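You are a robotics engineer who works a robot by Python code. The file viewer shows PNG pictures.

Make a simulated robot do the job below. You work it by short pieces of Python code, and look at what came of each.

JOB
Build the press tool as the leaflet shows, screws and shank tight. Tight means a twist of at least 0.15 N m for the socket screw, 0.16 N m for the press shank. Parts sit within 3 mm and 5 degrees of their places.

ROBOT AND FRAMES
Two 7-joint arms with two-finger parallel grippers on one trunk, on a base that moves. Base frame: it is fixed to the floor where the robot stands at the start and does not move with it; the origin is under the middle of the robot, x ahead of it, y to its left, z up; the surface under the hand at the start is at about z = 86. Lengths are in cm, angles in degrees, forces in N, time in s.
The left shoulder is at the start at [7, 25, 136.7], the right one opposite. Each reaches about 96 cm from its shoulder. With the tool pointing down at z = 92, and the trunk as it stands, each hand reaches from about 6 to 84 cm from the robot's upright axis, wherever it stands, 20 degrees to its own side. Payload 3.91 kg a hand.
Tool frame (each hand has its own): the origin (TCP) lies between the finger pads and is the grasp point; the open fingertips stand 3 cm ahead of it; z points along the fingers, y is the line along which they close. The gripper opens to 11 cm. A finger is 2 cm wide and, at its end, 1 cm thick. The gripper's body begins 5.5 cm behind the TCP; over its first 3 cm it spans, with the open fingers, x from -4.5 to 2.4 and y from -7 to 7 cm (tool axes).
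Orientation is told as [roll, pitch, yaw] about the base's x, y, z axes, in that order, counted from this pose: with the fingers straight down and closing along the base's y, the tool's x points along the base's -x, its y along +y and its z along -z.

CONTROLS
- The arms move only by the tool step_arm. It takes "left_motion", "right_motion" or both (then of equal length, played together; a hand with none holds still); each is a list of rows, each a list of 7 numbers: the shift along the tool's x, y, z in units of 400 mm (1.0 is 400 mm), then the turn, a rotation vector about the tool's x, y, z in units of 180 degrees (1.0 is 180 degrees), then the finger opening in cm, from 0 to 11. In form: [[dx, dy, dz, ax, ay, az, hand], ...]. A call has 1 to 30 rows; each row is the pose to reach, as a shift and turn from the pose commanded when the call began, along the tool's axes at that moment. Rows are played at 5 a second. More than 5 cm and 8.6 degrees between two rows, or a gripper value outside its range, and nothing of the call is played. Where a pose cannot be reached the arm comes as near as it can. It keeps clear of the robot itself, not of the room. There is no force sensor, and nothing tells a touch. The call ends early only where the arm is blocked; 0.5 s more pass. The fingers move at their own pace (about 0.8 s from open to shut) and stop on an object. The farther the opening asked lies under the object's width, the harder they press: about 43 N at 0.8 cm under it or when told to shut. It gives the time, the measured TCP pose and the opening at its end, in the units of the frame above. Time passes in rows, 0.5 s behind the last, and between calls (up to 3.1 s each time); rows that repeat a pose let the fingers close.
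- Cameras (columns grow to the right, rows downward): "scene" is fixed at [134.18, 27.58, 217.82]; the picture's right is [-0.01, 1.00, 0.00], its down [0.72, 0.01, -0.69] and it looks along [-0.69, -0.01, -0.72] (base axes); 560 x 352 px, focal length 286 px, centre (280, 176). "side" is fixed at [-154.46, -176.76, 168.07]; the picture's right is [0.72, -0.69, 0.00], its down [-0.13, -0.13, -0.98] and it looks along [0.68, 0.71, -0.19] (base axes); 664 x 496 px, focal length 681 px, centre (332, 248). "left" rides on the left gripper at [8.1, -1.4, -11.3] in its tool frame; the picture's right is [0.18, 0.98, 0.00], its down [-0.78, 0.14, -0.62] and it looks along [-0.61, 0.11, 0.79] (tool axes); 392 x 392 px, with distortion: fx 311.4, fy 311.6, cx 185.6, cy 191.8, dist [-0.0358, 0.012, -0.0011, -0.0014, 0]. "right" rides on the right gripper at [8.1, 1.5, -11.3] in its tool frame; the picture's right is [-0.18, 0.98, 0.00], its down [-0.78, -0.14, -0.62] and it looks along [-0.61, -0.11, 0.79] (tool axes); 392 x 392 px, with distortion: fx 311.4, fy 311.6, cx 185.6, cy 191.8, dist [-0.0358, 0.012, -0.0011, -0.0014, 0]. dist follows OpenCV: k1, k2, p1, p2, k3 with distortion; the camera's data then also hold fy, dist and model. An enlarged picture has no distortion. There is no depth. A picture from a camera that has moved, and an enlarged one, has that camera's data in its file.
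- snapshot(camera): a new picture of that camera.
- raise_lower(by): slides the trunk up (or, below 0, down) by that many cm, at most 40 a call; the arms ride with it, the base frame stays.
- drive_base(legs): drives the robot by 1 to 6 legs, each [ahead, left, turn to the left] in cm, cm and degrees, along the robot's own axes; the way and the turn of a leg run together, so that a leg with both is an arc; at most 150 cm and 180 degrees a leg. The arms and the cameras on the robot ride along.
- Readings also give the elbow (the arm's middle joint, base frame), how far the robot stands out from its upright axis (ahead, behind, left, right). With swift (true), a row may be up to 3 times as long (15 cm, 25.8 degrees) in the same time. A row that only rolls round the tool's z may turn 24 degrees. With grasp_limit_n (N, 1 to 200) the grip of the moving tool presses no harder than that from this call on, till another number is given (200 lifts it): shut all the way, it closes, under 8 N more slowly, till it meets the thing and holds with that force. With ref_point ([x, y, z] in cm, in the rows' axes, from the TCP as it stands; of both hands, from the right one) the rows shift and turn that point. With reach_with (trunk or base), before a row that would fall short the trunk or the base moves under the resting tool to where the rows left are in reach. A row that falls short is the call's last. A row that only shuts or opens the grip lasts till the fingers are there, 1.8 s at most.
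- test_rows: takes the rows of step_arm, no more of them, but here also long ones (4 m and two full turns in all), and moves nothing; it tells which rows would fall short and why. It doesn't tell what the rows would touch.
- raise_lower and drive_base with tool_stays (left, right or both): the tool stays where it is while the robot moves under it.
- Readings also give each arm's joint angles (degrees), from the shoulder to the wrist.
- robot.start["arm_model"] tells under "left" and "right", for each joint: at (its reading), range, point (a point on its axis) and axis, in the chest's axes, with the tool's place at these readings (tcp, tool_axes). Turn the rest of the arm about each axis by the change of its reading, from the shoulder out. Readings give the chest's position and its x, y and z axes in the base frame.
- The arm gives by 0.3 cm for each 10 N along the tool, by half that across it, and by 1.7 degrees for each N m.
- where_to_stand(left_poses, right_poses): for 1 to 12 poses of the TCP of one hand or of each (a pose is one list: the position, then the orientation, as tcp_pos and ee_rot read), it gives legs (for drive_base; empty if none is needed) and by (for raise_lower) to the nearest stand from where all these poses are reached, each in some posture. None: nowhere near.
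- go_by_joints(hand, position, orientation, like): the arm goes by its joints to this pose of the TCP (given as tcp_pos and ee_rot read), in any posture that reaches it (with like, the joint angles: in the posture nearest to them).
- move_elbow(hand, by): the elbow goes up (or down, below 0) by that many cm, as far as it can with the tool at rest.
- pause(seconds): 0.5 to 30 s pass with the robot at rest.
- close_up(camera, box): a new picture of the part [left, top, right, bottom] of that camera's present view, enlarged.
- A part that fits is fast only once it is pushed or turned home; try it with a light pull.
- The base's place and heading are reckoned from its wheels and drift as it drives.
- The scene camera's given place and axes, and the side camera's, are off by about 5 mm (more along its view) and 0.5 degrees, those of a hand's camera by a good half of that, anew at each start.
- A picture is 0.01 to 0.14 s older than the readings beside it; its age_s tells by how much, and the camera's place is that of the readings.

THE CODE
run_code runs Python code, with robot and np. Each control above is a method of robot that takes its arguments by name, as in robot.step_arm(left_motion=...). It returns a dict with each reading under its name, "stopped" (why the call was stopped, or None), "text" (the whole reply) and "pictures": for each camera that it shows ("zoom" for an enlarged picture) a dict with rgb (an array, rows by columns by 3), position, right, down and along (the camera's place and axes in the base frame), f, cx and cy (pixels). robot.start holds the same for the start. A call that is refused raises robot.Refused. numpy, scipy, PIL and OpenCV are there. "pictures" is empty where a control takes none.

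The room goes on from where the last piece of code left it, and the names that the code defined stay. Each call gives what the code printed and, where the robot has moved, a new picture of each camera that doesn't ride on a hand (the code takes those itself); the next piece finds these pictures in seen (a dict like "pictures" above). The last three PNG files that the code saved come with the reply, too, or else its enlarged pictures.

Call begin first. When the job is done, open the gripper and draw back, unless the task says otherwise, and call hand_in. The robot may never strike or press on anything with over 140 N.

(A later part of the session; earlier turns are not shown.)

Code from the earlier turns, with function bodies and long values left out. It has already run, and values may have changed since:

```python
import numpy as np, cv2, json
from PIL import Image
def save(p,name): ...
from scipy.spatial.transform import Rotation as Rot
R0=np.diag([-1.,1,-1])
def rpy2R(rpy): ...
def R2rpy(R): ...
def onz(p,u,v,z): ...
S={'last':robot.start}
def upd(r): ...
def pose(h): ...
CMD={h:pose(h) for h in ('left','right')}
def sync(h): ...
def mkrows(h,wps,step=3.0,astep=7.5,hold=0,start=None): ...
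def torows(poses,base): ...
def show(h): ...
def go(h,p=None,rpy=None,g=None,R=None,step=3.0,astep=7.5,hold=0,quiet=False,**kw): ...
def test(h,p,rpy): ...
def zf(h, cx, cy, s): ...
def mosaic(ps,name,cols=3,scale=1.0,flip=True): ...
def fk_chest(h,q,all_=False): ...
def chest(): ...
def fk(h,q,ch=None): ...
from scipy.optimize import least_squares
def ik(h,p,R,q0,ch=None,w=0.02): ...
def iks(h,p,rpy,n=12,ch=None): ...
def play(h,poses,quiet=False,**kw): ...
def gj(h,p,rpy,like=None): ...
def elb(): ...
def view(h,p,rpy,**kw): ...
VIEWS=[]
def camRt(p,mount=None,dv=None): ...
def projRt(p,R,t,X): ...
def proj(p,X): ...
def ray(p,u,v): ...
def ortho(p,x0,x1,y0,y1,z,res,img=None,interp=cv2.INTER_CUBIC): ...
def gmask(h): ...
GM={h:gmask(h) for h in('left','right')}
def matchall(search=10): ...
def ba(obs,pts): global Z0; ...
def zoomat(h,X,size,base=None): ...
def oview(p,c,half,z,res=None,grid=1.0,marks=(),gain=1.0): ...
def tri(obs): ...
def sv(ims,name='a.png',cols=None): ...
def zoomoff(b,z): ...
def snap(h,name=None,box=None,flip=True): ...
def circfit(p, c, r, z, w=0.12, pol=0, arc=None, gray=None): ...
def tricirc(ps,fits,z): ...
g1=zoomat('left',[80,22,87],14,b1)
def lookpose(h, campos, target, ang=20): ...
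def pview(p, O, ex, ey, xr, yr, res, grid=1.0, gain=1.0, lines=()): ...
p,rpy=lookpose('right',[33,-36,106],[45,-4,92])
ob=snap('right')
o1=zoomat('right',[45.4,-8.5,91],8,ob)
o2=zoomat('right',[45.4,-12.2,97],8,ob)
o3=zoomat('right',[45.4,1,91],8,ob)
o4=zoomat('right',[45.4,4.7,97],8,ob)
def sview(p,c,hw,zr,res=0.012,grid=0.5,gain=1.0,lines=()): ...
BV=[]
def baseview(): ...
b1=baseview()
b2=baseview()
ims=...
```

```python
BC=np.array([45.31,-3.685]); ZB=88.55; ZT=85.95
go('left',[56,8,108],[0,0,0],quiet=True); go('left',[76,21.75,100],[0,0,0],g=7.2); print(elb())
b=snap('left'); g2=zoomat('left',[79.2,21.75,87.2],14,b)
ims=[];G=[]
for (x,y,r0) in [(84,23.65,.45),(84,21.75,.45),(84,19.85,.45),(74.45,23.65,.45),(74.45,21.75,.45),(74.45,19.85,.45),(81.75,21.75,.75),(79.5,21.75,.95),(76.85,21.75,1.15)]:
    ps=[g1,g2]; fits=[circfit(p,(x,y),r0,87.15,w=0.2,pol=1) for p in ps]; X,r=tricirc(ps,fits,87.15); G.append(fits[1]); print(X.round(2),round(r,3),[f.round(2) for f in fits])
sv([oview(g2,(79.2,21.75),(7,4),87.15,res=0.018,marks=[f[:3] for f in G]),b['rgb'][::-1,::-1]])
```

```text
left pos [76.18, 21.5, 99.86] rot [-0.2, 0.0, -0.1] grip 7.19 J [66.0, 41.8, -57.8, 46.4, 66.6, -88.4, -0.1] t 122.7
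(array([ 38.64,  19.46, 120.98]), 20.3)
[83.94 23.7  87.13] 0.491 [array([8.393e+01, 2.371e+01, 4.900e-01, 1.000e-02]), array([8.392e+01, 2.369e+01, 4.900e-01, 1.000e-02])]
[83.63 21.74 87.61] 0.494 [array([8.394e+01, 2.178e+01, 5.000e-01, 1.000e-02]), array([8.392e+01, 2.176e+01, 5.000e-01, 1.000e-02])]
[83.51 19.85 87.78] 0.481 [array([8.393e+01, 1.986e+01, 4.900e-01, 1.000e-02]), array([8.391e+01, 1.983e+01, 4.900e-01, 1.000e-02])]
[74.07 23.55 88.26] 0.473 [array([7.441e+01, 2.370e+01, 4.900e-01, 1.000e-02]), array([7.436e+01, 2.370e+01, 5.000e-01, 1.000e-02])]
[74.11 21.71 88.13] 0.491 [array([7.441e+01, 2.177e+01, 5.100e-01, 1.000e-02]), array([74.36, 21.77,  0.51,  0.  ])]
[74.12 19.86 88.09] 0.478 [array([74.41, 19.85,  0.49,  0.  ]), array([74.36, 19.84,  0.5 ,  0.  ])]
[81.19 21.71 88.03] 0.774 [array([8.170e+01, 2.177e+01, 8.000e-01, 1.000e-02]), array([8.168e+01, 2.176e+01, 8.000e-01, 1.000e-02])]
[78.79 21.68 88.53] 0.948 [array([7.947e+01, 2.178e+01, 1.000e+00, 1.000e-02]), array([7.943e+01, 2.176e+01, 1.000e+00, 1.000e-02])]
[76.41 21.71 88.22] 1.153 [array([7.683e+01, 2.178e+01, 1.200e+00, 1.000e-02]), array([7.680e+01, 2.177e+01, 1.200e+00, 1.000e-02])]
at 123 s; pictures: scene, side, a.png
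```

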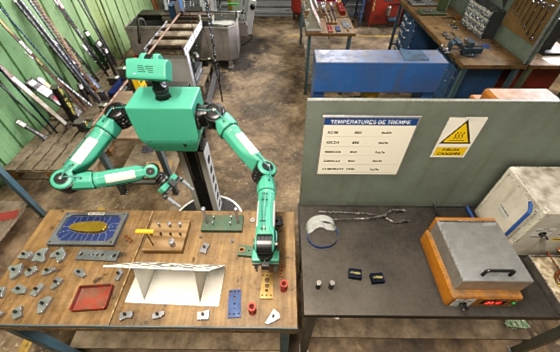

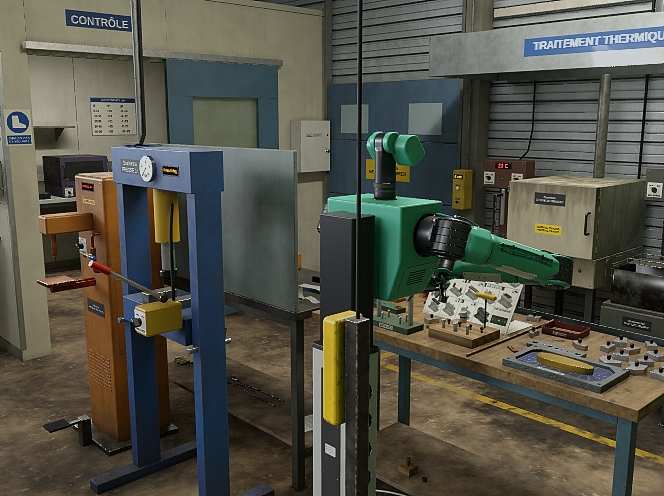

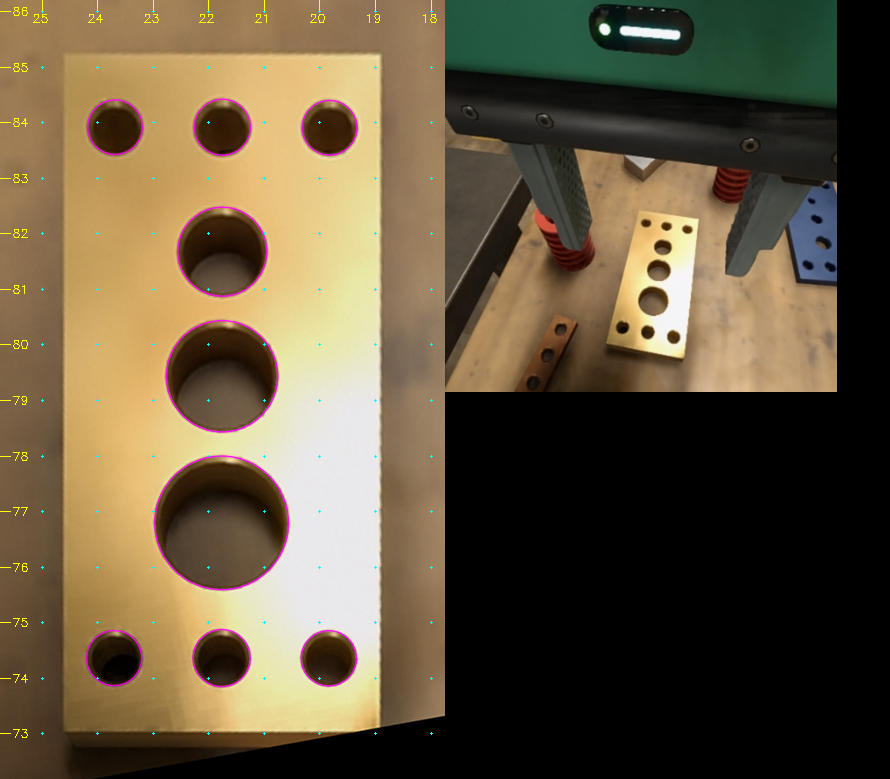

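```python
def fine(h,p,rpy=None,R=None,n=2,tol=0.07,atol=0.2,quiet=False,**kw):
    R=(rpy2R(rpy) if rpy is not None else CMD[h][1]) if R is None else R
    go(h,p,R=R,quiet=True,**kw)
    for i in range(n):
        pm,Rm=pose(h); e=np.linalg.norm(pm-np.array(p)); a=np.degrees(Rot.from_matrix(Rm.T@R).magnitude())
        if e<tol and a<atol: break
        sync(h); go(h,p,R=R,quiet=True,hold=1)
    if not quiet: show(h)
def patfit(p,uvs,pat,x0,tilt=False):
    # pat: Nx2 pattern; x0=[x,y,z,yaw]; returns pose of the pattern
    pat=np.array(pat,float); P=np.c_[pat,np.zeros(len(pat))] if pat.shape[1]==2 else pat
    def f(x):
        R=Rot.from_euler('xyz',[*(x[4:6] if tilt else (0,0)),x[3]],degrees=True).as_matrix()
        return (proj(p,P@R.T+x[:3])-uvs).ravel()
    s=least_squares(f,list(x0)+([0,0] if tilt else [])); return s.x,np.sqrt(np.mean(s.fun**2))
GP=np.array([(4.7,1.9),(4.7,0),(4.7,-1.9),(-4.7,1.9),(-4.7,0),(-4.7,-1.9)])
uv=np.array([proj(g2,[f[0],f[1],87.15]) for f in G[:6]])
x,e=patfit(g2,uv,GP,[79,21.7,87.5,0]); print(x,e, patfit(g2,uv,GP,[79,21.7,87.5,0],True))
print([ (onz(g2,*proj(g2,[f[0],f[1],87.15]),x[2])-x[:3]).round(3) for f in G[6:]])
print(test('left',[x[0],x[1],89.25],[0,0,0]))
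fine('left',[x[0],x[1],92.5],[0,0,x[3]],step=2)
b=snap('left','a.png')
```

```text
[78.95884261 21.74355501 87.53999201 -0.08813333] 0.05272860672104226 (array([ 7.89584064e+01,  2.17434721e+01,  8.75411730e+01, -8.66208925e-02,
        3.00994610e-02,  7.53542735e-03]), np.float64(0.05226966265750306))
[array([ 2.498, -0.007,  0.   ]), array([ 0.291, -0.002,  0.   ]), array([-2.305,  0.007,  0.   ])]
left hand would fall short: row 1 (row 1: the arm is stretched; short by 1.6 cm and 0.0 degrees; the last pose is in reach with the trunk moved by -5.0 cm; with reach_with the robot looks for a place from which the rows are in reach)
left pos [78.72, 21.57, 92.74] rot [0.5, 0.0, 0.1] grip 7.19 J [67.1, 30.2, -58.0, 22.6, 63.8, -79.0, -10.6] t 126.3
at 126 s; pictures: scene, side, a.png
```

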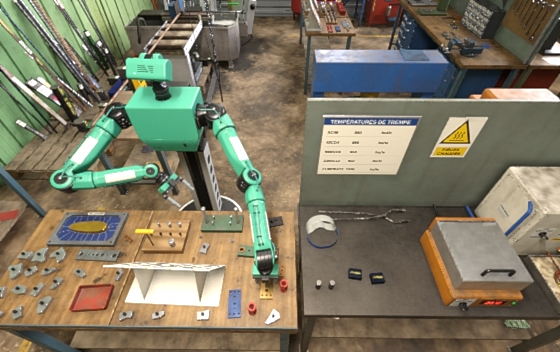

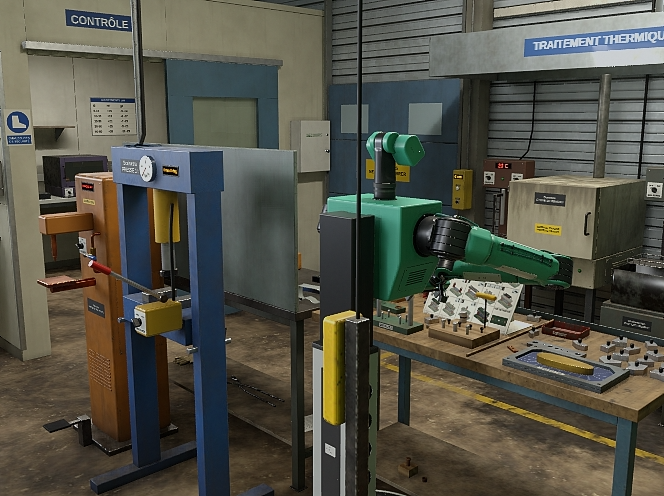

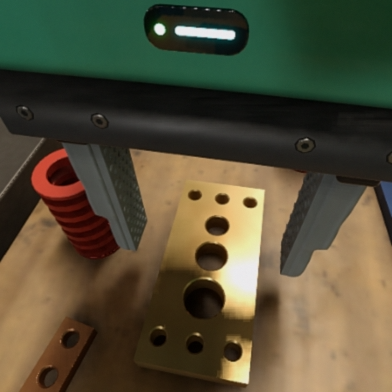

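```python
go('left',[78,21.7,96],[0,0,0])
go('right',[46,-26,116],[0,-40,50])
r=upd(robot.raise_lower(by=-9,tool_stays='both')); print(r['stopped'],r['chest position']); sync('left'); sync('right'); show('left'); show('right')
T=np.array([78.96,21.74,92.5])
go('left',T,[0,0,0])
for i in range(3):
    upd(robot.pause(seconds=0.5)); show('left')
for d in([.1,0,0],[.1,0,0],[.1,0,0],[0,.1,0],[0,.1,0],[0,.1,0],[-.1,-.1,0],[-.1,-.1,0],[-.1,-.1,0]):
    go('left',CMD['left'][0]+d,quiet=True); print(CMD['left'][0].round(2),(pose('left')[0]-CMD['left'][0]).round(2),S['last']['left_ee_rot'])
```

```text
left pos [77.81, 21.42, 96.17] rot [0.5, 0.0, 0.0] grip 7.19 J [66.5, 36.3, -59.5, 35.4, 65.9, -83.4, -4.6] t 127.8
right pos [45.78, -25.88, 116.03] rot [-0.2, -40.3, 50.1] grip 11.02 J [85.3, 25.4, -89.7, 133.2, -129.9, 71.2, -116.9] t 129.2
None [3.41, -30.64, 123.75]
left pos [77.68, 21.68, 96.21] rot [0.5, 0.0, 0.0] grip 7.19 J [71.8, 40.4, -59.3, 43.6, 66.6, -92.2, -1.1] t 131.3
right pos [45.77, -25.86, 116.07] rot [-0.3, -40.4, 50.2] grip 11.02 J [94.9, 25.1, -81.6, 132.1, -114.8, 73.7, -118.8] t 131.3
left pos [79.05, 21.75, 92.64] rot [-0.2, 0.0, -0.1] grip 7.19 J [71.3, 35.9, -59.1, 34.0, 65.7, -87.8, -5.7] t 132.2
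left pos [79.05, 21.75, 92.63] rot [-0.1, 0.0, -0.1] grip 7.19 J [71.3, 35.9, -59.1, 34.0, 65.7, -87.8, -5.6] t 132.7
left pos [79.04, 21.76, 92.64] rot [-0.1, 0.0, -0.1] grip 7.19 J [71.3, 36.0, -59.1, 34.0, 65.7, -87.8, -5.6] t 133.2
left pos [79.03, 21.77, 92.64] rot [-0.1, 0.0, -0.1] grip 7.19 J [71.3, 36.0, -59.1, 34.0, 65.7, -87.8, -5.6] t 133.7
[79.06 21.74 92.5 ] [ 0.06 -0.29  0.04] [-0.1, 0.0, -0.1]
[79.16 21.74 92.5 ] [ 0.05 -0.11  0.01] [-0.1, 0.0, -0.1]
[79.26 21.74 92.5 ] [ 0.   -0.16 -0.17] [-0.1, 0.0, -0.1]
[79.26 21.84 92.5 ] [ 0.   -0.16  0.06] [-0.1, 0.0, -0.1]
[79.26 21.94 92.5 ] [ 0.01 -0.27  0.06] [-0.1, 0.0, -0.1]
[79.26 22.04 92.5 ] [ 0.   -0.13  0.06] [-0.1, 0.0, -0.1]
[79.16 21.94 92.5 ] [-0.01 -0.18 -0.29] [-0.1, 0.0, -0.1]
[79.06 21.84 92.5 ] [ 0.06 -0.12 -0.05] [-0.1, 0.0, -0.1]
[78.96 21.74 92.5 ] [ 0.08 -0.08 -0.02] [-0.1, 0.0, 0.0]
at 138 s; pictures: scene, side
```

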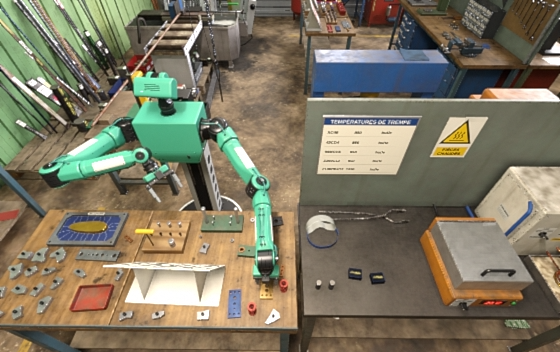

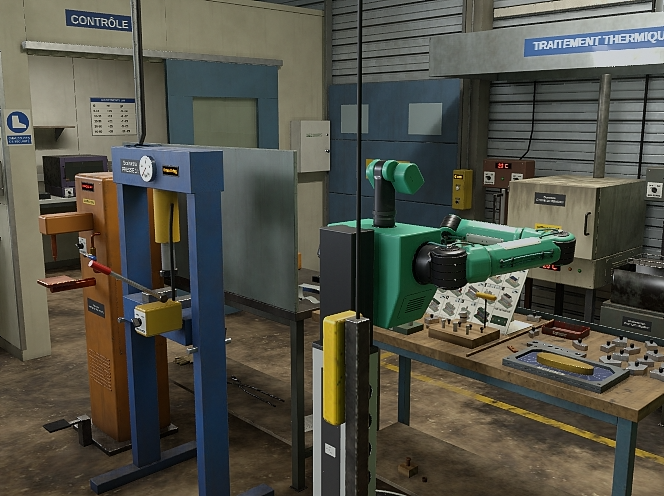

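```python
def fitpattern(p,pat,rad,x0,w=0.2,pol=1,tilt=False,use=None):
    x=np.array(x0[:4],float)
    for it in range(2):
        c,s=np.cos(np.radians(x[3])),np.sin(np.radians(x[3])); Q=np.array(pat)[:,:2]@np.array([[c,s],[-s,c]])+x[:2]
        rr=np.broadcast_to(rad,len(Q))
        F=[circfit(p,q,r,x[2],w=w if it==0 else w/2,pol=pol) for q,r in zip(Q,rr)]
        uv=np.array([proj(p,[f[0],f[1],x[2]]) for f in F])
        xx,e=patfit(p,uv,pat,x,tilt); x=xx[:4]
    return xx,e,F
def totool(h,X,p=None):
    t,R=pose(h) if p is None else p['tcp']; return R.T@(np.array(X)-t)
go('left',[77,21.74,98],[0,0,0])
for d in([0,0,0],[.1,0,0],[.1,0,0],[0,.1,0],[0,.1,0],[-.1,-.1,0],[-.1,-.1,0],[0,0,-.1],[0,0,-.1],[0,0,.2],[0,0.04,0],[0,0.04,0],[0,-0.04,0]):
    go('left',CMD['left'][0]+d,quiet=True); z=zoomat('left',[79,21.75,87.5],13)
    x,e,F=fitpattern(z,GP,0.49,[78.96,21.74,87.54,0]); true=pose('left')[0]-(x[:3]-[78.96,21.74,87.54])
    print(CMD['left'][0].round(2),'read-cmd',(pose('left')[0]-CMD['left'][0]).round(2),'seen-cmd',(true-CMD['left'][0]).round(3),x[3].round(2),round(e,2))
```

```text
left pos [77.12, 21.55, 98.08] rot [-0.1, -0.2, -0.1] grip 7.19 J [71.6, 41.9, -57.1, 46.8, 66.3, -94.6, 0.0] t 138.6
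[77.   21.74 98.  ] read-cmd [ 0.11 -0.19  0.16] seen-cmd [-0.152  0.015  0.069] 0.31 0.38
[77.1  21.74 98.  ] read-cmd [-0.04 -0.14  0.01] seen-cmd [-0.14  -0.048 -0.012] 0.05 0.38
[77.2  21.74 98.  ] read-cmd [ 0.17 -0.1   0.01] seen-cmd [ 0.054  0.059 -0.11 ] 0.04 0.22
[77.2  21.84 98.  ] read-cmd [ 0.1  -0.13  0.  ] seen-cmd [ 0.046 -0.084  0.065] 0.07 0.17
[77.2  21.94 98.  ] read-cmd [ 0.11 -0.12  0.13] seen-cmd [ 0.148 -0.06   0.12 ] 0.01 0.22
[77.1  21.84 98.  ] read-cmd [ 0.   -0.16 -0.01] seen-cmd [-0.066  0.071  0.056] 0.03 0.2
[77.   21.74 98.  ] read-cmd [ 0.07 -0.13  0.02] seen-cmd [0.036 0.058 0.133] -0.07 0.31
[77.   21.74 97.9 ] read-cmd [ 0.05 -0.14 -0.02] seen-cmd [-0.047 -0.002  0.039] 0.12 0.39
[77.   21.74 97.8 ] read-cmd [ 0.07 -0.23  0.01] seen-cmd [ 0.052 -0.097 -0.03 ] -0.02 0.24
[77.   21.74 98.  ] read-cmd [ 0.1  -0.2   0.01] seen-cmd [ 0.02  -0.075 -0.032] 0.02 0.25
[77.   21.78 98.  ] read-cmd [ 0.1  -0.24  0.01] seen-cmd [ 0.033 -0.123 -0.035] 0.03 0.28
[77.   21.82 98.  ] read-cmd [ 0.16 -0.18 -0.05] seen-cmd [ 0.119 -0.129 -0.05 ] 0.1 0.23
[77.   21.78 98.  ] read-cmd [ 0.04 -0.18  0.02] seen-cmd [-0.003  0.009 -0.001] 0.01 0.3
at 145 s; pictures: scene, side, 253_zoom.png, 256_zoom.png, 259_zoom.png
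```

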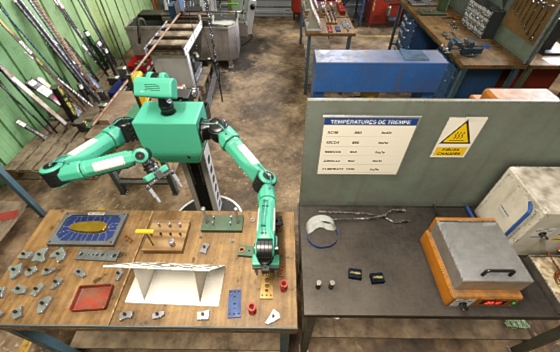

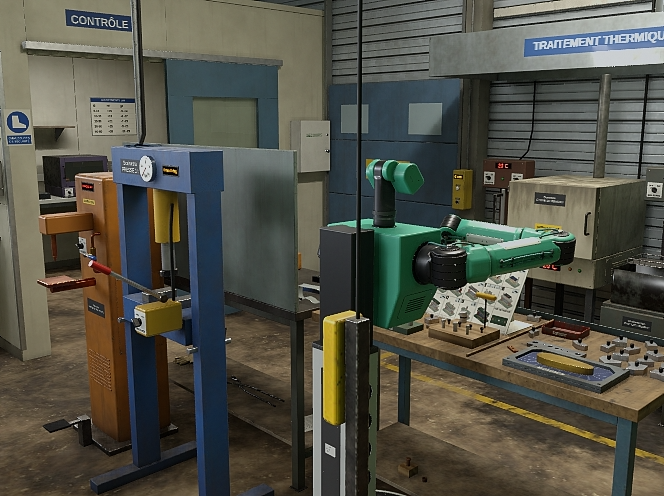

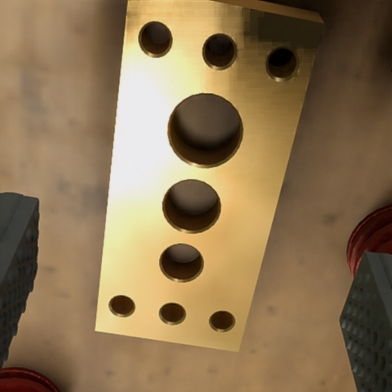

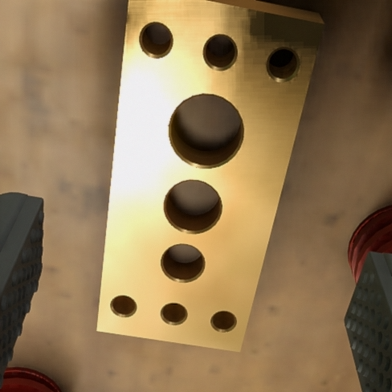

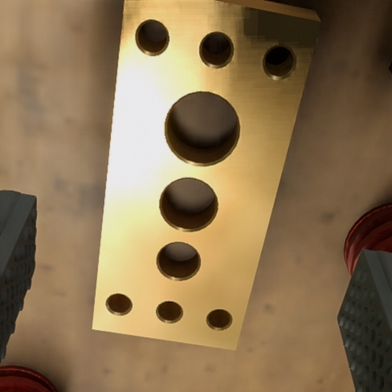

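```python
NOM={}
for h in('left','right'):
    T=[];Q=[]
    for p in VIEWS:
        if p['hand']!=h: continue
        t,R=p['tcp']; Rc=np.stack([p['right'],p['down'],p['along']],1)
        T.append(R.T@(p['position']-t)); Q.append(R.T@Rc)
    Rm=Rot.from_matrix(Q).mean(); T=np.array(T)
    print(h,T.mean(0).round(3),T.std(0).round(3),np.degrees((Rm.inv()*Rot.from_matrix(Q)).as_rotvec()).std(0).round(3))
    NOM[h]=(T.mean(0),Rm.as_matrix())
def atpose(p,t,R):
    # copy of picture p with the camera placed by tool pose (t,R)
    q=dict(p); T,Q=NOM[p['hand']]; Rc=R@Q; q['position']=np.array(t)+R@T; q['right'],q['down'],q['along']=Rc.T; q['tcp']=(np.array(t),R); q.pop('dv',None); return q
def intool(p): return atpose(p,np.zeros(3),R0)   # frame: tool level at the origin, x forward, z up
for d in([0,0,0],[.1,0,0],[.1,0,0],[0,.1,0],[0,.1,0],[-.1,-.1,0],[-.1,-.1,0],[0,0,-.1],[0,0,-.1],[0,0,.2],[0,0.04,0],[0,0.04,0],[0,-0.04,0]):
    go('left',CMD['left'][0]+d,quiet=True); z=atpose(zoomat('left',[79,21.75,87.5],14),*CMD['left'])
    F=[circfit(z,(78.96+dx,21.74),r,87.54,w=0.25,pol=1) for dx,r in((2.5,.79),(.3,.98),(-2.3,1.18))]
    m=np.mean(F,0); print(CMD['left'][0].round(2),'read-cmd',(pose('left')[0]-CMD['left'][0]).round(2),'seen',(m[:2]-[78.96+.167,21.74]).round(3),(F[0][0]-F[2][0]).round(3))
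Image.fromarray(z['rgb']).save('a.png')
```

```text
left [  8.104  -1.474 -11.241] [0.095 0.097 0.083] [0.086 0.073 0.082]
right [  8.025   1.416 -11.234] [0.066 0.092 0.076] [0.077 0.082 0.06 ]
[77.   21.78 98.  ] read-cmd [ 0.03 -0.17  0.02] seen [-0.063  0.097] 4.798
[77.1  21.78 98.  ] read-cmd [-0.02 -0.15  0.05] seen [-0.019  0.072] 4.794
[77.2  21.78 98.  ] read-cmd [ 0.15 -0.17 -0.11] seen [-0.029  0.062] 4.806
[77.2  21.88 98.  ] read-cmd [ 0.06 -0.07 -0.08] seen [-0.017  0.051] 4.805
[77.2  21.98 98.  ] read-cmd [ 0.18 -0.3   0.02] seen [-0.084  0.124] 4.789
[77.1  21.88 98.  ] read-cmd [ 0.2  -0.14  0.01] seen [-0.103  0.015] 4.79
[77.   21.78 98.  ] read-cmd [ 0.11 -0.1  -0.14] seen [-0.098  0.019] 4.794
[77.   21.78 97.9 ] read-cmd [ 0.05 -0.13  0.06] seen [-0.046  0.014] 4.784
[77.   21.78 97.8 ] read-cmd [ 0.19 -0.09  0.05] seen [-0.102  0.014] 4.796
[77.   21.78 98.  ] read-cmd [ 0.15 -0.21 -0.03] seen [-0.05   0.121] 4.802
[77.   21.82 98.  ] read-cmd [ 0.14 -0.04  0.12] seen [-0.092  0.035] 4.786
[77.   21.86 98.  ] read-cmd [ 0.14 -0.1   0.13] seen [-0.095  0.086] 4.788
[77.   21.82 98.  ] read-cmd [ 0.14 -0.06  0.12] seen [-0.095  0.045] 4.788
at 151 s; pictures: scene, side, a.png
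```

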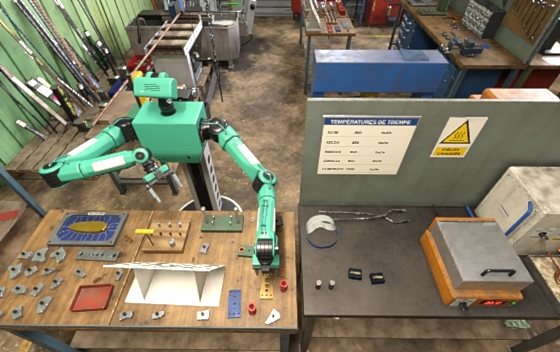

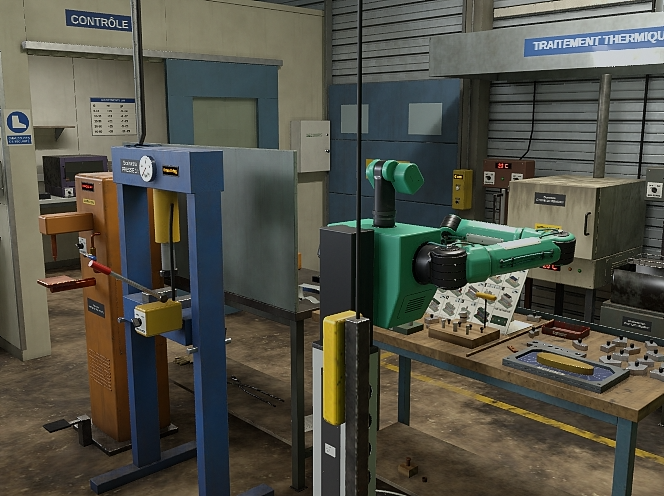

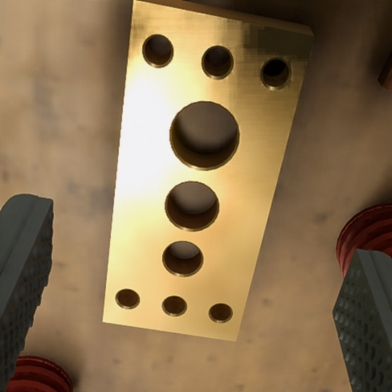

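```python
for h,s in(('left',-1),('right',1)): NOM[h]=(np.array([8.07,s*1.447,-11.25]),NOM[h][1])
def grip(h,g,**kw):
    r=play(h,[(*CMD[h],g)]*2,quiet=True,**kw); print('grip',h,r[h+'_grip_width'],r[h+'_tcp_pos'],r[h+'_ee_rot']); return r
go('left',[78.9,21.83,92],[0,0,0],quiet=True)
go('left',[78.9,21.83,89.3],step=1.0)
b=snap('left')
grip('left',0)
b2=snap('left')
go('left',[78.9,21.83,91],step=0.7); go('left',[77,21,100],step=2)
b3=snap('left')
mosaic([b,b2,b3],'a.png',3,1.1)
```

```text
left pos [78.99, 21.75, 89.28] rot [-0.2, -0.1, -0.1] grip 7.19 J [69.1, 33.9, -56.8, 30.3, 63.5, -85.1, -7.5] t 153.6
grip left 5.58 [79.01, 21.65, 89.1] [-0.3, 0.1, 0.3]
left pos [79.04, 21.76, 91.01] rot [-0.4, 0.2, 0.2] grip 5.58 J [70.8, 35.5, -60.0, 32.7, 66.5, -86.5, -5.9] t 155.5
left pos [77.06, 20.75, 99.93] rot [-0.4, 0.2, 0.2] grip 5.58 J [73.2, 42.4, -57.3, 48.7, 66.9, -97.0, 1.6] t 156.9
at 157 s; pictures: scene, side, a.png
```

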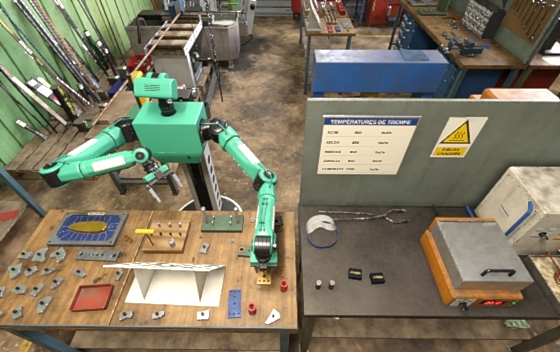

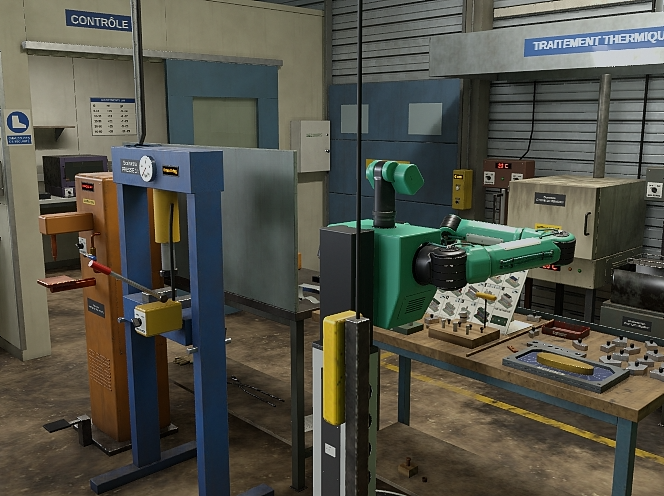

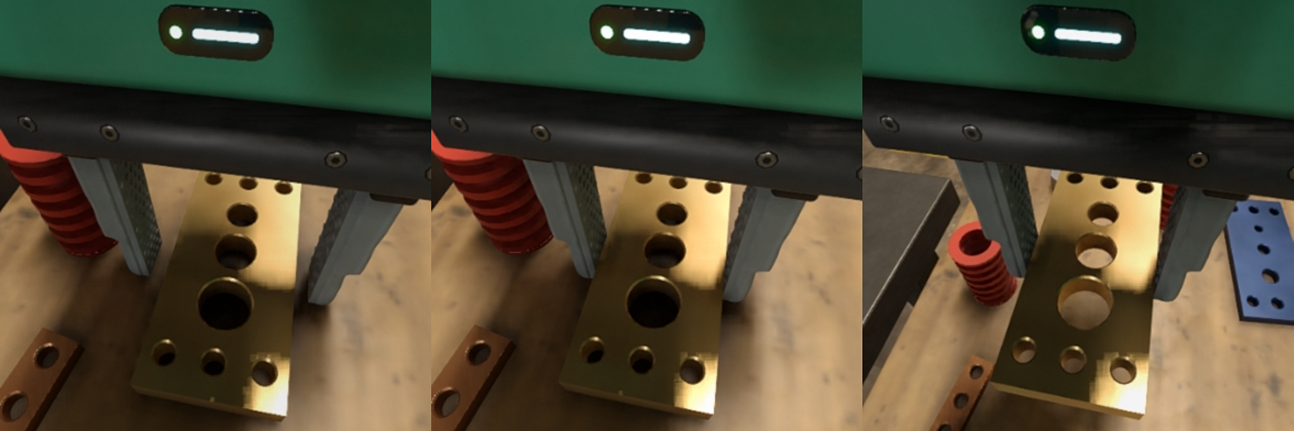

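```python
zt=intool(snap('left',box=[110,0,330,240]))
GP9=np.vstack([GP,[(2.5,0),(.3,0),(-2.3,0)]]); GR9=[.49]*6+[.79,.98,1.18]
x,e,F=fitpattern(zt,GP9,GR9,[-0.03,0.0,-1.7,0],tilt=True,pol=0,w=0.15); print(x.round(3),e)
x2,e,F=fitpattern(zt,GP9,GR9,[-0.03,0.0,-1.7,0],tilt=False,pol=0,w=0.15); print(x2.round(3),e)
sv([oview(zt,(0,0),(7,4),x[2],res=0.018,marks=[f[:3] for f in F],gain=1.5),zt['rgb'][::-1,::-1]])
```

```text
[ 0.16   0.017 -1.753 -0.313 -0.485  0.674] 0.44236736197332965
[ 0.194  0.025 -1.827 -0.353] 0.5717483650000397
at 157 s; pictures: a.png
```

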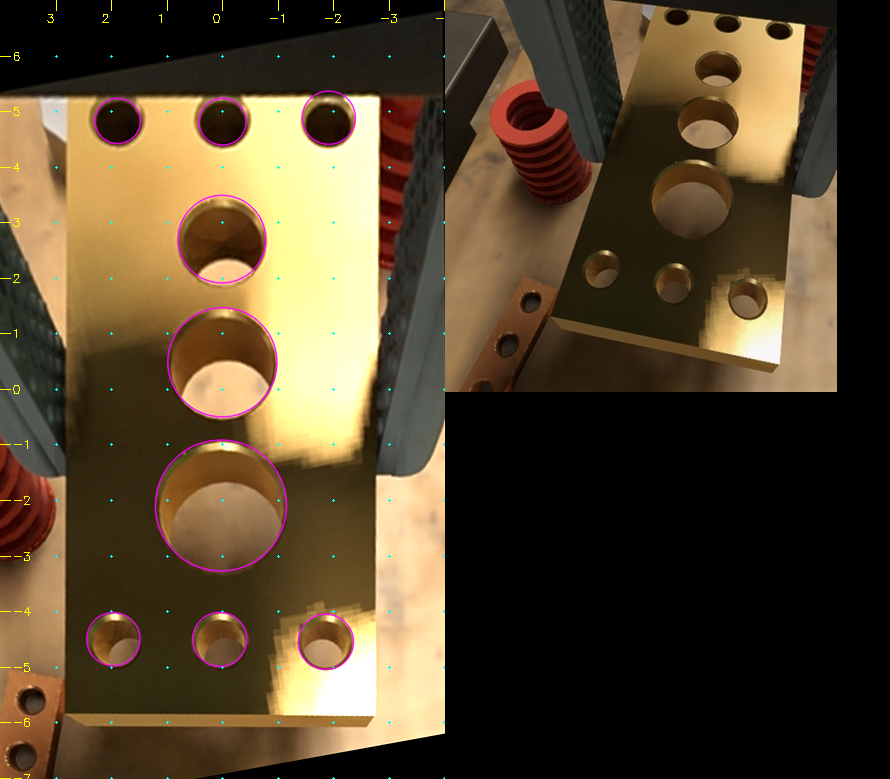

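```python
def trunk(z,stay=None):
    by=float(z-S['last']['chest position'][2]); kw={} if stay is None else {'tool_stays':stay}
    r=upd(robot.raise_lower(by=by,**kw)); sync('left'); sync('right'); print('trunk',r['stopped'],r['chest position'],r['left_tcp_pos'],r['right_tcp_pos'])
OBS_R=(np.array([37.5,-24.5,104.5]),[0,-47.7,66])
go('left',[66,12,108],[0,0,30]); print(elb())
trunk(140,'both')
go('left',[45.31,-3.83,108],[0,0,90]); print(elb())
go('right',*OBS_R)
b=snap('left'); ob=snap('right'); mosaic([b,ob],'a.png',2,1.5)
```

```text
left pos [66.13, 11.93, 108.13] rot [-0.1, 0.1, 29.9] grip 5.58 J [72.4, 55.8, -57.7, 87.5, 79.0, -106.6, 57.3] t 158.7
(array([ 33.03,  26.33, 117.25]), 12.7)
trunk None [3.45, -30.61, 140.36] [66.16, 11.86, 107.88] [45.96, -25.78, 115.91]
left pos [45.14, -3.69, 108.21] rot [0.0, 0.0, 89.8] grip 5.58 J [43.6, 59.8, -60.0, 128.5, 65.5, -94.1, 151.7] t 164.1
(array([ 25.65,  28.08, 125.12]), 12.2)
right pos [37.44, -24.6, 104.67] rot [-0.1, -47.6, 65.7] grip 11.02 J [47.2, 30.2, -94.0, 129.8, -164.6, 55.6, -138.3] t 166.3
at 166 s; pictures: scene, side, a.png
```

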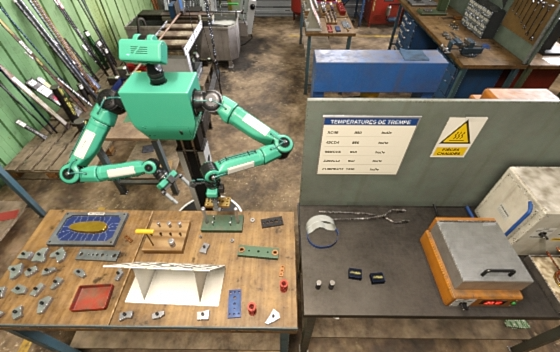

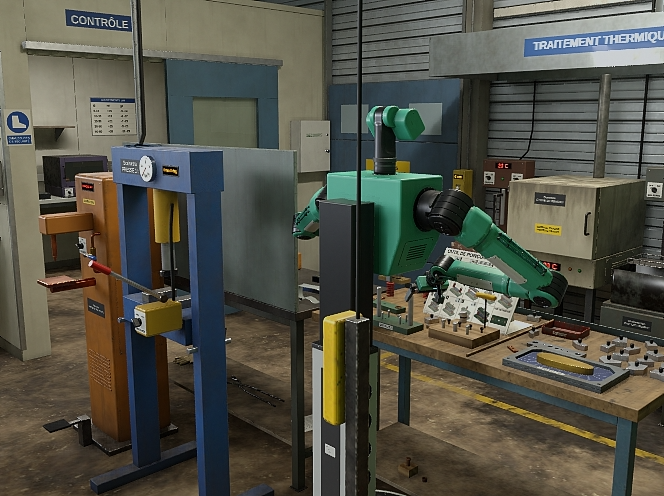

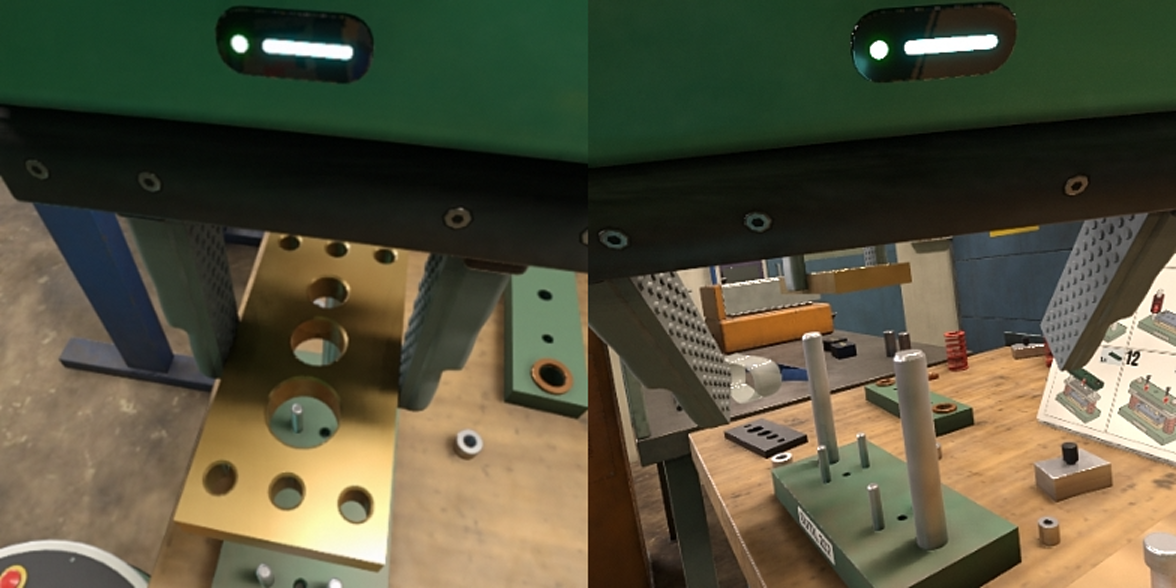

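```python
def campose(p):
    T,Q=NOM[p['hand']]; Rc=np.stack([p['right'],p['down'],p['along']],1); U,_,Vt=np.linalg.svd(Rc); R=U@Vt@Q.T
    return np.array(p['position'])-R@T,R
def settle(h,p,rpy=None,R=None,n=3,up=0.6,**kw):
    # come down on p in n small steps, averaging the readings, and mend the tracked command
    R=(rpy2R(rpy) if rpy is not None else CMD[h][1]) if R is None else R; p=np.array(p,float)
    go(h,p+[0,0,up],R=R,quiet=True,**kw); E=[];A=[]
    for i in range(n):
        if i: go(h,p+[0,0,up*(1-i/n)],quiet=True)
        for t,Rm in(pose(h),campose(snap(h))):
            E.append(t-CMD[h][0]); A.append(Rot.from_matrix(Rm@CMD[h][1].T).as_rotvec())
    e=np.mean(E,0); a=np.mean(A,0); CMD[h]=(CMD[h][0]+e,Rot.from_rotvec(a).as_matrix()@CMD[h][1])
    go(h,p,R=R,quiet=True,hold=1); print('settle',e.round(2),np.degrees(a).round(2),end=' '); show(h)
def cs(h,box=None): return atpose(snap(h,box=box),*CMD[h])
def cz(h,X,size): return atpose(zoomat(h,X,size,base=cs(h)),*CMD[h])
settle('left',[45.33,-3.83,105],[0,0,90.1])
za=cz('left',[45.31,-8.385,91.6],7)
settle('left',[45.33,-3.83,95.5],[0,0,90.1],step=2)
zb=cz('left',[45.31,-8.385,92.5],6)
ob=snap('right'); o1=zoomat('right',[43.4,-8.4,92],6,ob); o3=zoomat('right',[43.4,1,92],6,ob)
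mosaic([za,zb,ob,o1,o3],'a.png',3,1.2)
print([circfit(za,(x,-8.385),0.26,91.65,w=0.15,pol=-1).round(3) for x in (43.41,47.21)])
```

```text
settle [-0.13  0.1   0.13] [ 0.01 -0.16 -0.48] left pos [45.36, -3.97, 104.93] rot [-0.1, 0.1, 90.2] grip 5.58 J [40.9, 58.6, -61.6, 125.8, 61.8, -91.2, 150.8] t 169.4
settle [-0.03  0.    0.02] [-0.12 -0.05  0.11] left pos [45.39, -3.9, 95.57] rot [0.0, 0.2, 90.2] grip 5.58 J [35.4, 55.8, -67.4, 117.3, 53.1, -81.5, 148.5] t 172.3
[array([ 4.323e+01, -8.336e+00,  2.940e-01,  1.100e-02]), array([ 4.7081e+01, -8.3350e+00,  2.8000e-01,  1.2000e-02])]
at 172 s; pictures: scene, side, a.png
```

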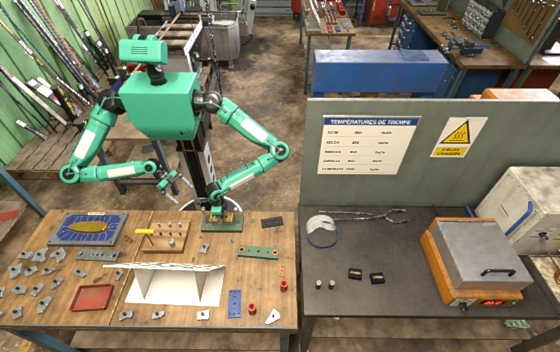

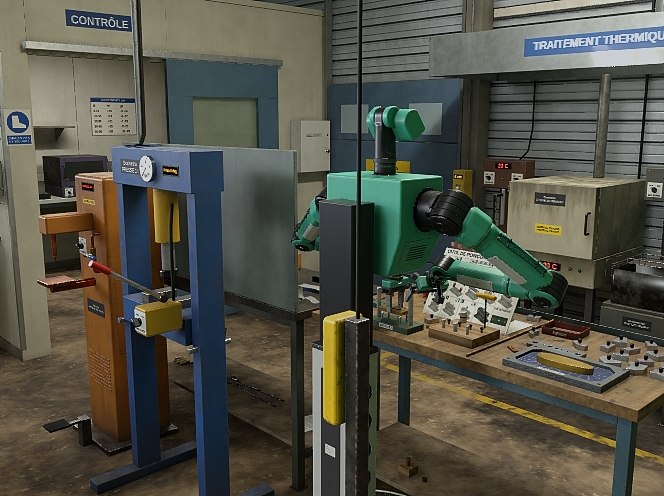

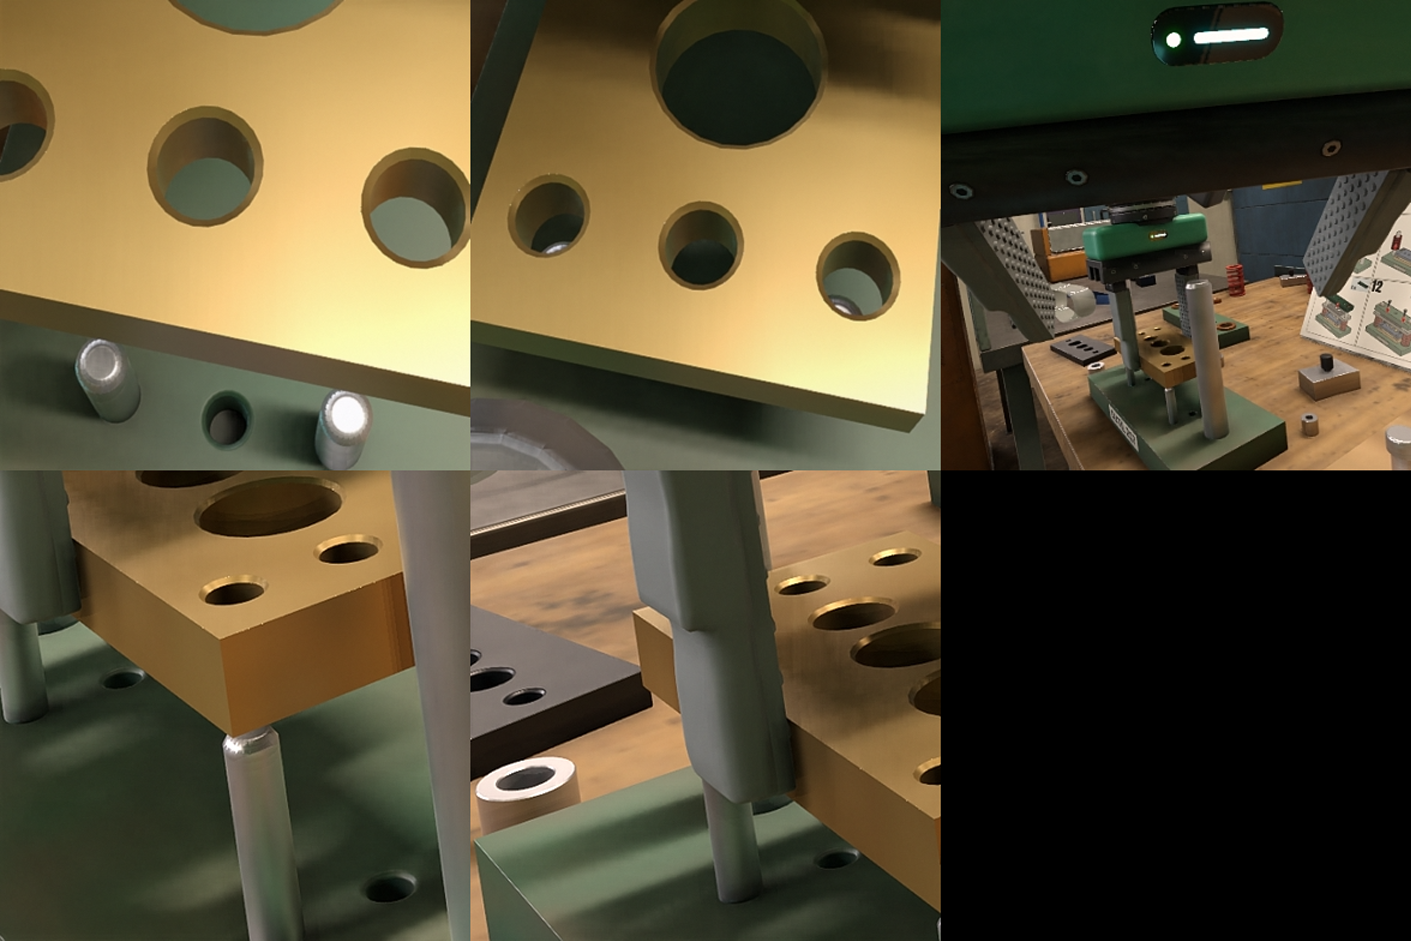

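```python
zt=CMD['left'][0][2]-1.75
Fh=[circfit(zb,(x,-8.385),0.5,zt,w=0.1,pol=1) for x in (43.41,45.31,47.21)]; print([f.round(3) for f in Fh])
sv([oview(zb,(43.41,-8.385),0.8,91.65,res=0.004,grid=0.2,marks=[(43.41,-8.385,0.25),(43.41,-8.385,0.4)],gain=1.8),oview(zb,(47.21,-8.385),0.8,91.65,res=0.004,grid=0.2,marks=[(47.21,-8.385,0.25),(47.21,-8.385,0.4)],gain=1.8),
 sview(o1,(43.41,-8.385),1.2,(90.5,94.5),res=0.007,grid=0.2)])
```

```text
[array([ 4.3393e+01, -8.4320e+00,  4.4700e-01,  1.0000e-02]), array([ 4.5296e+01, -8.3810e+00,  5.1400e-01,  2.0000e-03]), array([ 4.7195e+01, -8.3870e+00,  4.9800e-01,  2.0000e-03])]
at 172 s; pictures: a.png
```

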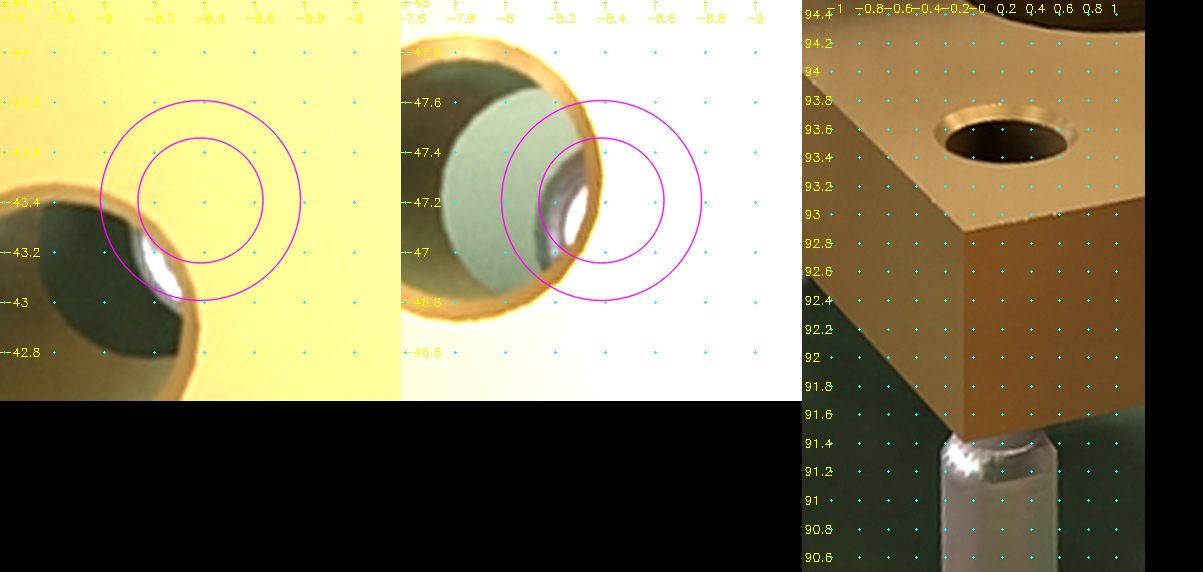

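```python
def dev(h):
    t,R=pose(h); return (t-CMD[h][0]).round(2),np.degrees(Rot.from_matrix(R@CMD[h][1].T).as_rotvec()).round(1)
def down(h,zs,lim=0.3,step=0.3):
    for z in zs:
        p=CMD[h][0].copy(); p[2]=z; go(h,p,step=step,quiet=True); d=dev(h); print(round(z,2),*d)
        if d[0][2]>lim: print('resists'); return False
    return True
go('left',CMD['left'][0]+[-0.09,-0.06,0],quiet=True)
ok=down('left',[95.0,94.6,94.2,93.4,92.6,92.1])
ob=snap('right'); o1=zoomat('right',[43.4,-7,90],9,ob); b=snap('left')
mosaic([b,ob,o1],'a.png',3,1.2)
```

```text
95.0 [ 0.14 -0.26 -0.01] [ 0.  -0.1  0.1]
94.6 [ 0.   -0.06  0.02] [ 0.  -0.1  0.1]
94.2 [-0.03 -0.03 -0.01] [0.3 0.  0.1]
93.4 [ 0.01 -0.19  0.03] [0.3 0.  0.1]
92.6 [ 0.07 -0.15 -0.06] [0.3 0.  0.1]
92.1 [ 0.14 -0.1  -0.02] [0.2 0.  0.1]
at 178 s; pictures: scene, side, a.png
```

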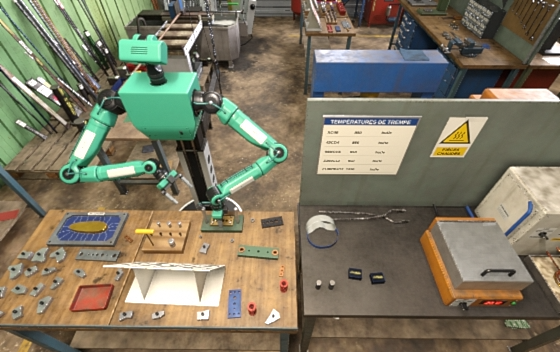

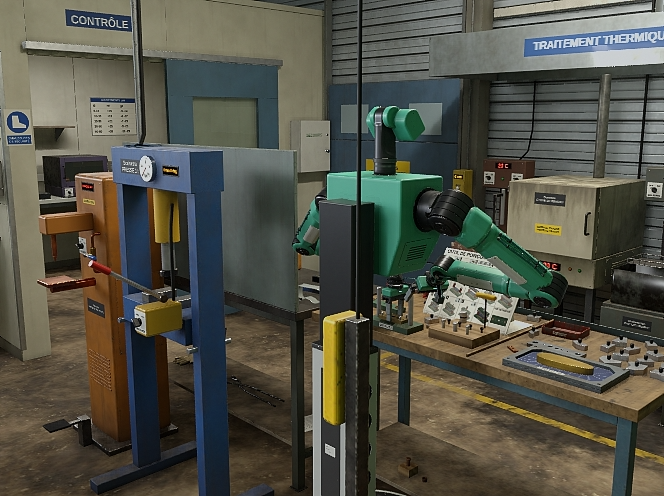

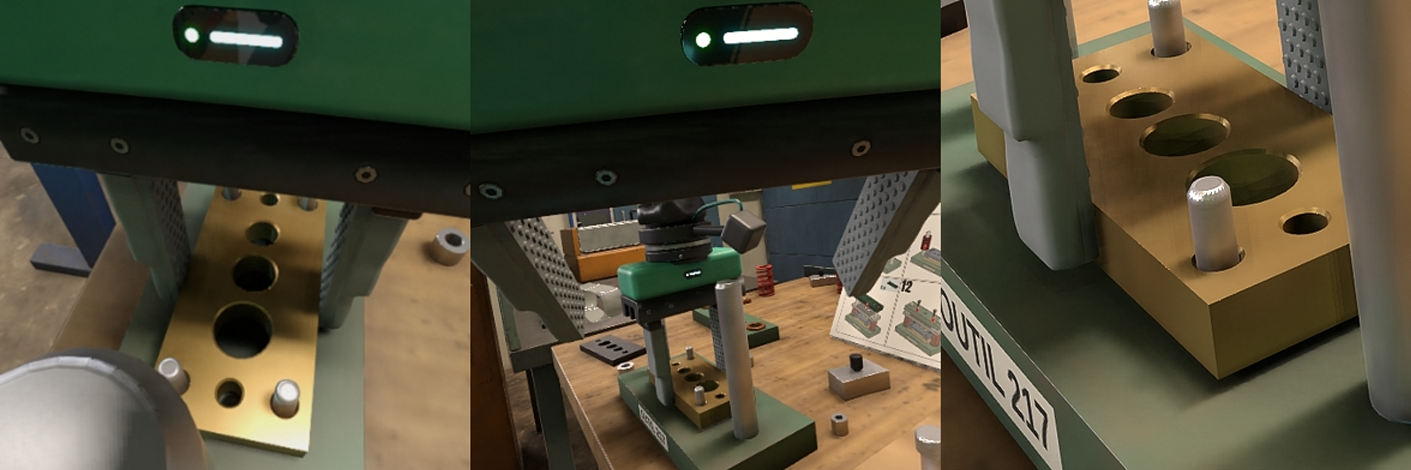

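```python
down('left',[91.9,91.75])
grip('left',7.0)
go('left',CMD['left'][0]+[0,0,14],step=2.5)
ob=snap('right'); o1=zoomat('right',[43.4,-7,89.5],9,ob)
go('left',[44,-3,107],[0,0,30],quiet=True); settle('left',[42,-3.7,106],[0,0,0])
b=cs('left'); zg=cz('left',[45.3,-3.7,90.15],13)
x,e,F=fitpattern(zg,np.array([(2.5,0),(.3,0),(-2.3,0),(4.7,0),(-4.7,0)]),[.79,.98,1.18,.5,.5],[45.31,-3.685,90.15,90],w=0.15); print(x.round(3),e,[f.round(3) for f in F])
sv([o1['rgb'][::-1,::-1],b['rgb'][::-1,::-1],oview(zg,BC,(4,7),90.15,res=0.025,marks=[f[:3] for f in F])])
for n,(xx,yy) in dict(big=(42.5,12.5),med=(55.5,4.2),small=(53,-15)).items(): 
    ims=[oview(p,(xx,yy),2.5,87.3,res=0.02) for p in VIEWS if GM[p['hand']][tuple(np.clip(proj(p,[xx,yy,87.3])[::-1],0,391).astype(int))]>0 and np.all(np.abs(proj(p,[xx,yy,87.3])-196)<180)]
    S[n]=ims[:4]
sv(S['big']+S['med']+S['small'],'b.png',4)
```

```text
91.9 [ 0.1  -0.1  -0.05] [0.2 0.1 0.1]
91.75 [ 0.04 -0.09  0.07] [0.2 0.1 0.1]
grip left 7.0 [45.29, -3.87, 91.78] [0.1, -0.1, 90.2]
left pos [45.36, -3.84, 105.78] rot [0.0, -0.1, 90.2] grip 7.0 J [41.9, 59.0, -61.5, 126.6, 63.0, -92.0, 151.3] t 181.1
settle [ 0.14 -0.12 -0.01] [0.09 0.34 0.19] left pos [42.0, -3.76, 106.06] rot [0.1, -0.2, -0.3] grip 7.0 J [47.7, 63.4, -71.2, 131.7, 63.2, -87.3, 65.7] t 186.0
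[45.208 -3.706 90.017 90.261] 0.15209158258709088 [array([ 4.5187e+01, -1.2100e+00,  7.8700e-01,  6.0000e-03]), array([ 4.5203e+01, -3.4090e+00,  9.8800e-01,  7.0000e-03]), array([ 4.5206e+01, -6.0060e+00,  1.1850e+00,  7.0000e-03]), array([4.5192e+01, 9.9600e-01, 4.9800e-01, 6.0000e-03]), array([ 4.5235e+01, -8.4050e+00,  4.9800e-01,  7.0000e-03])]
at 186 s; pictures: scene, side, a.png, b.png
```

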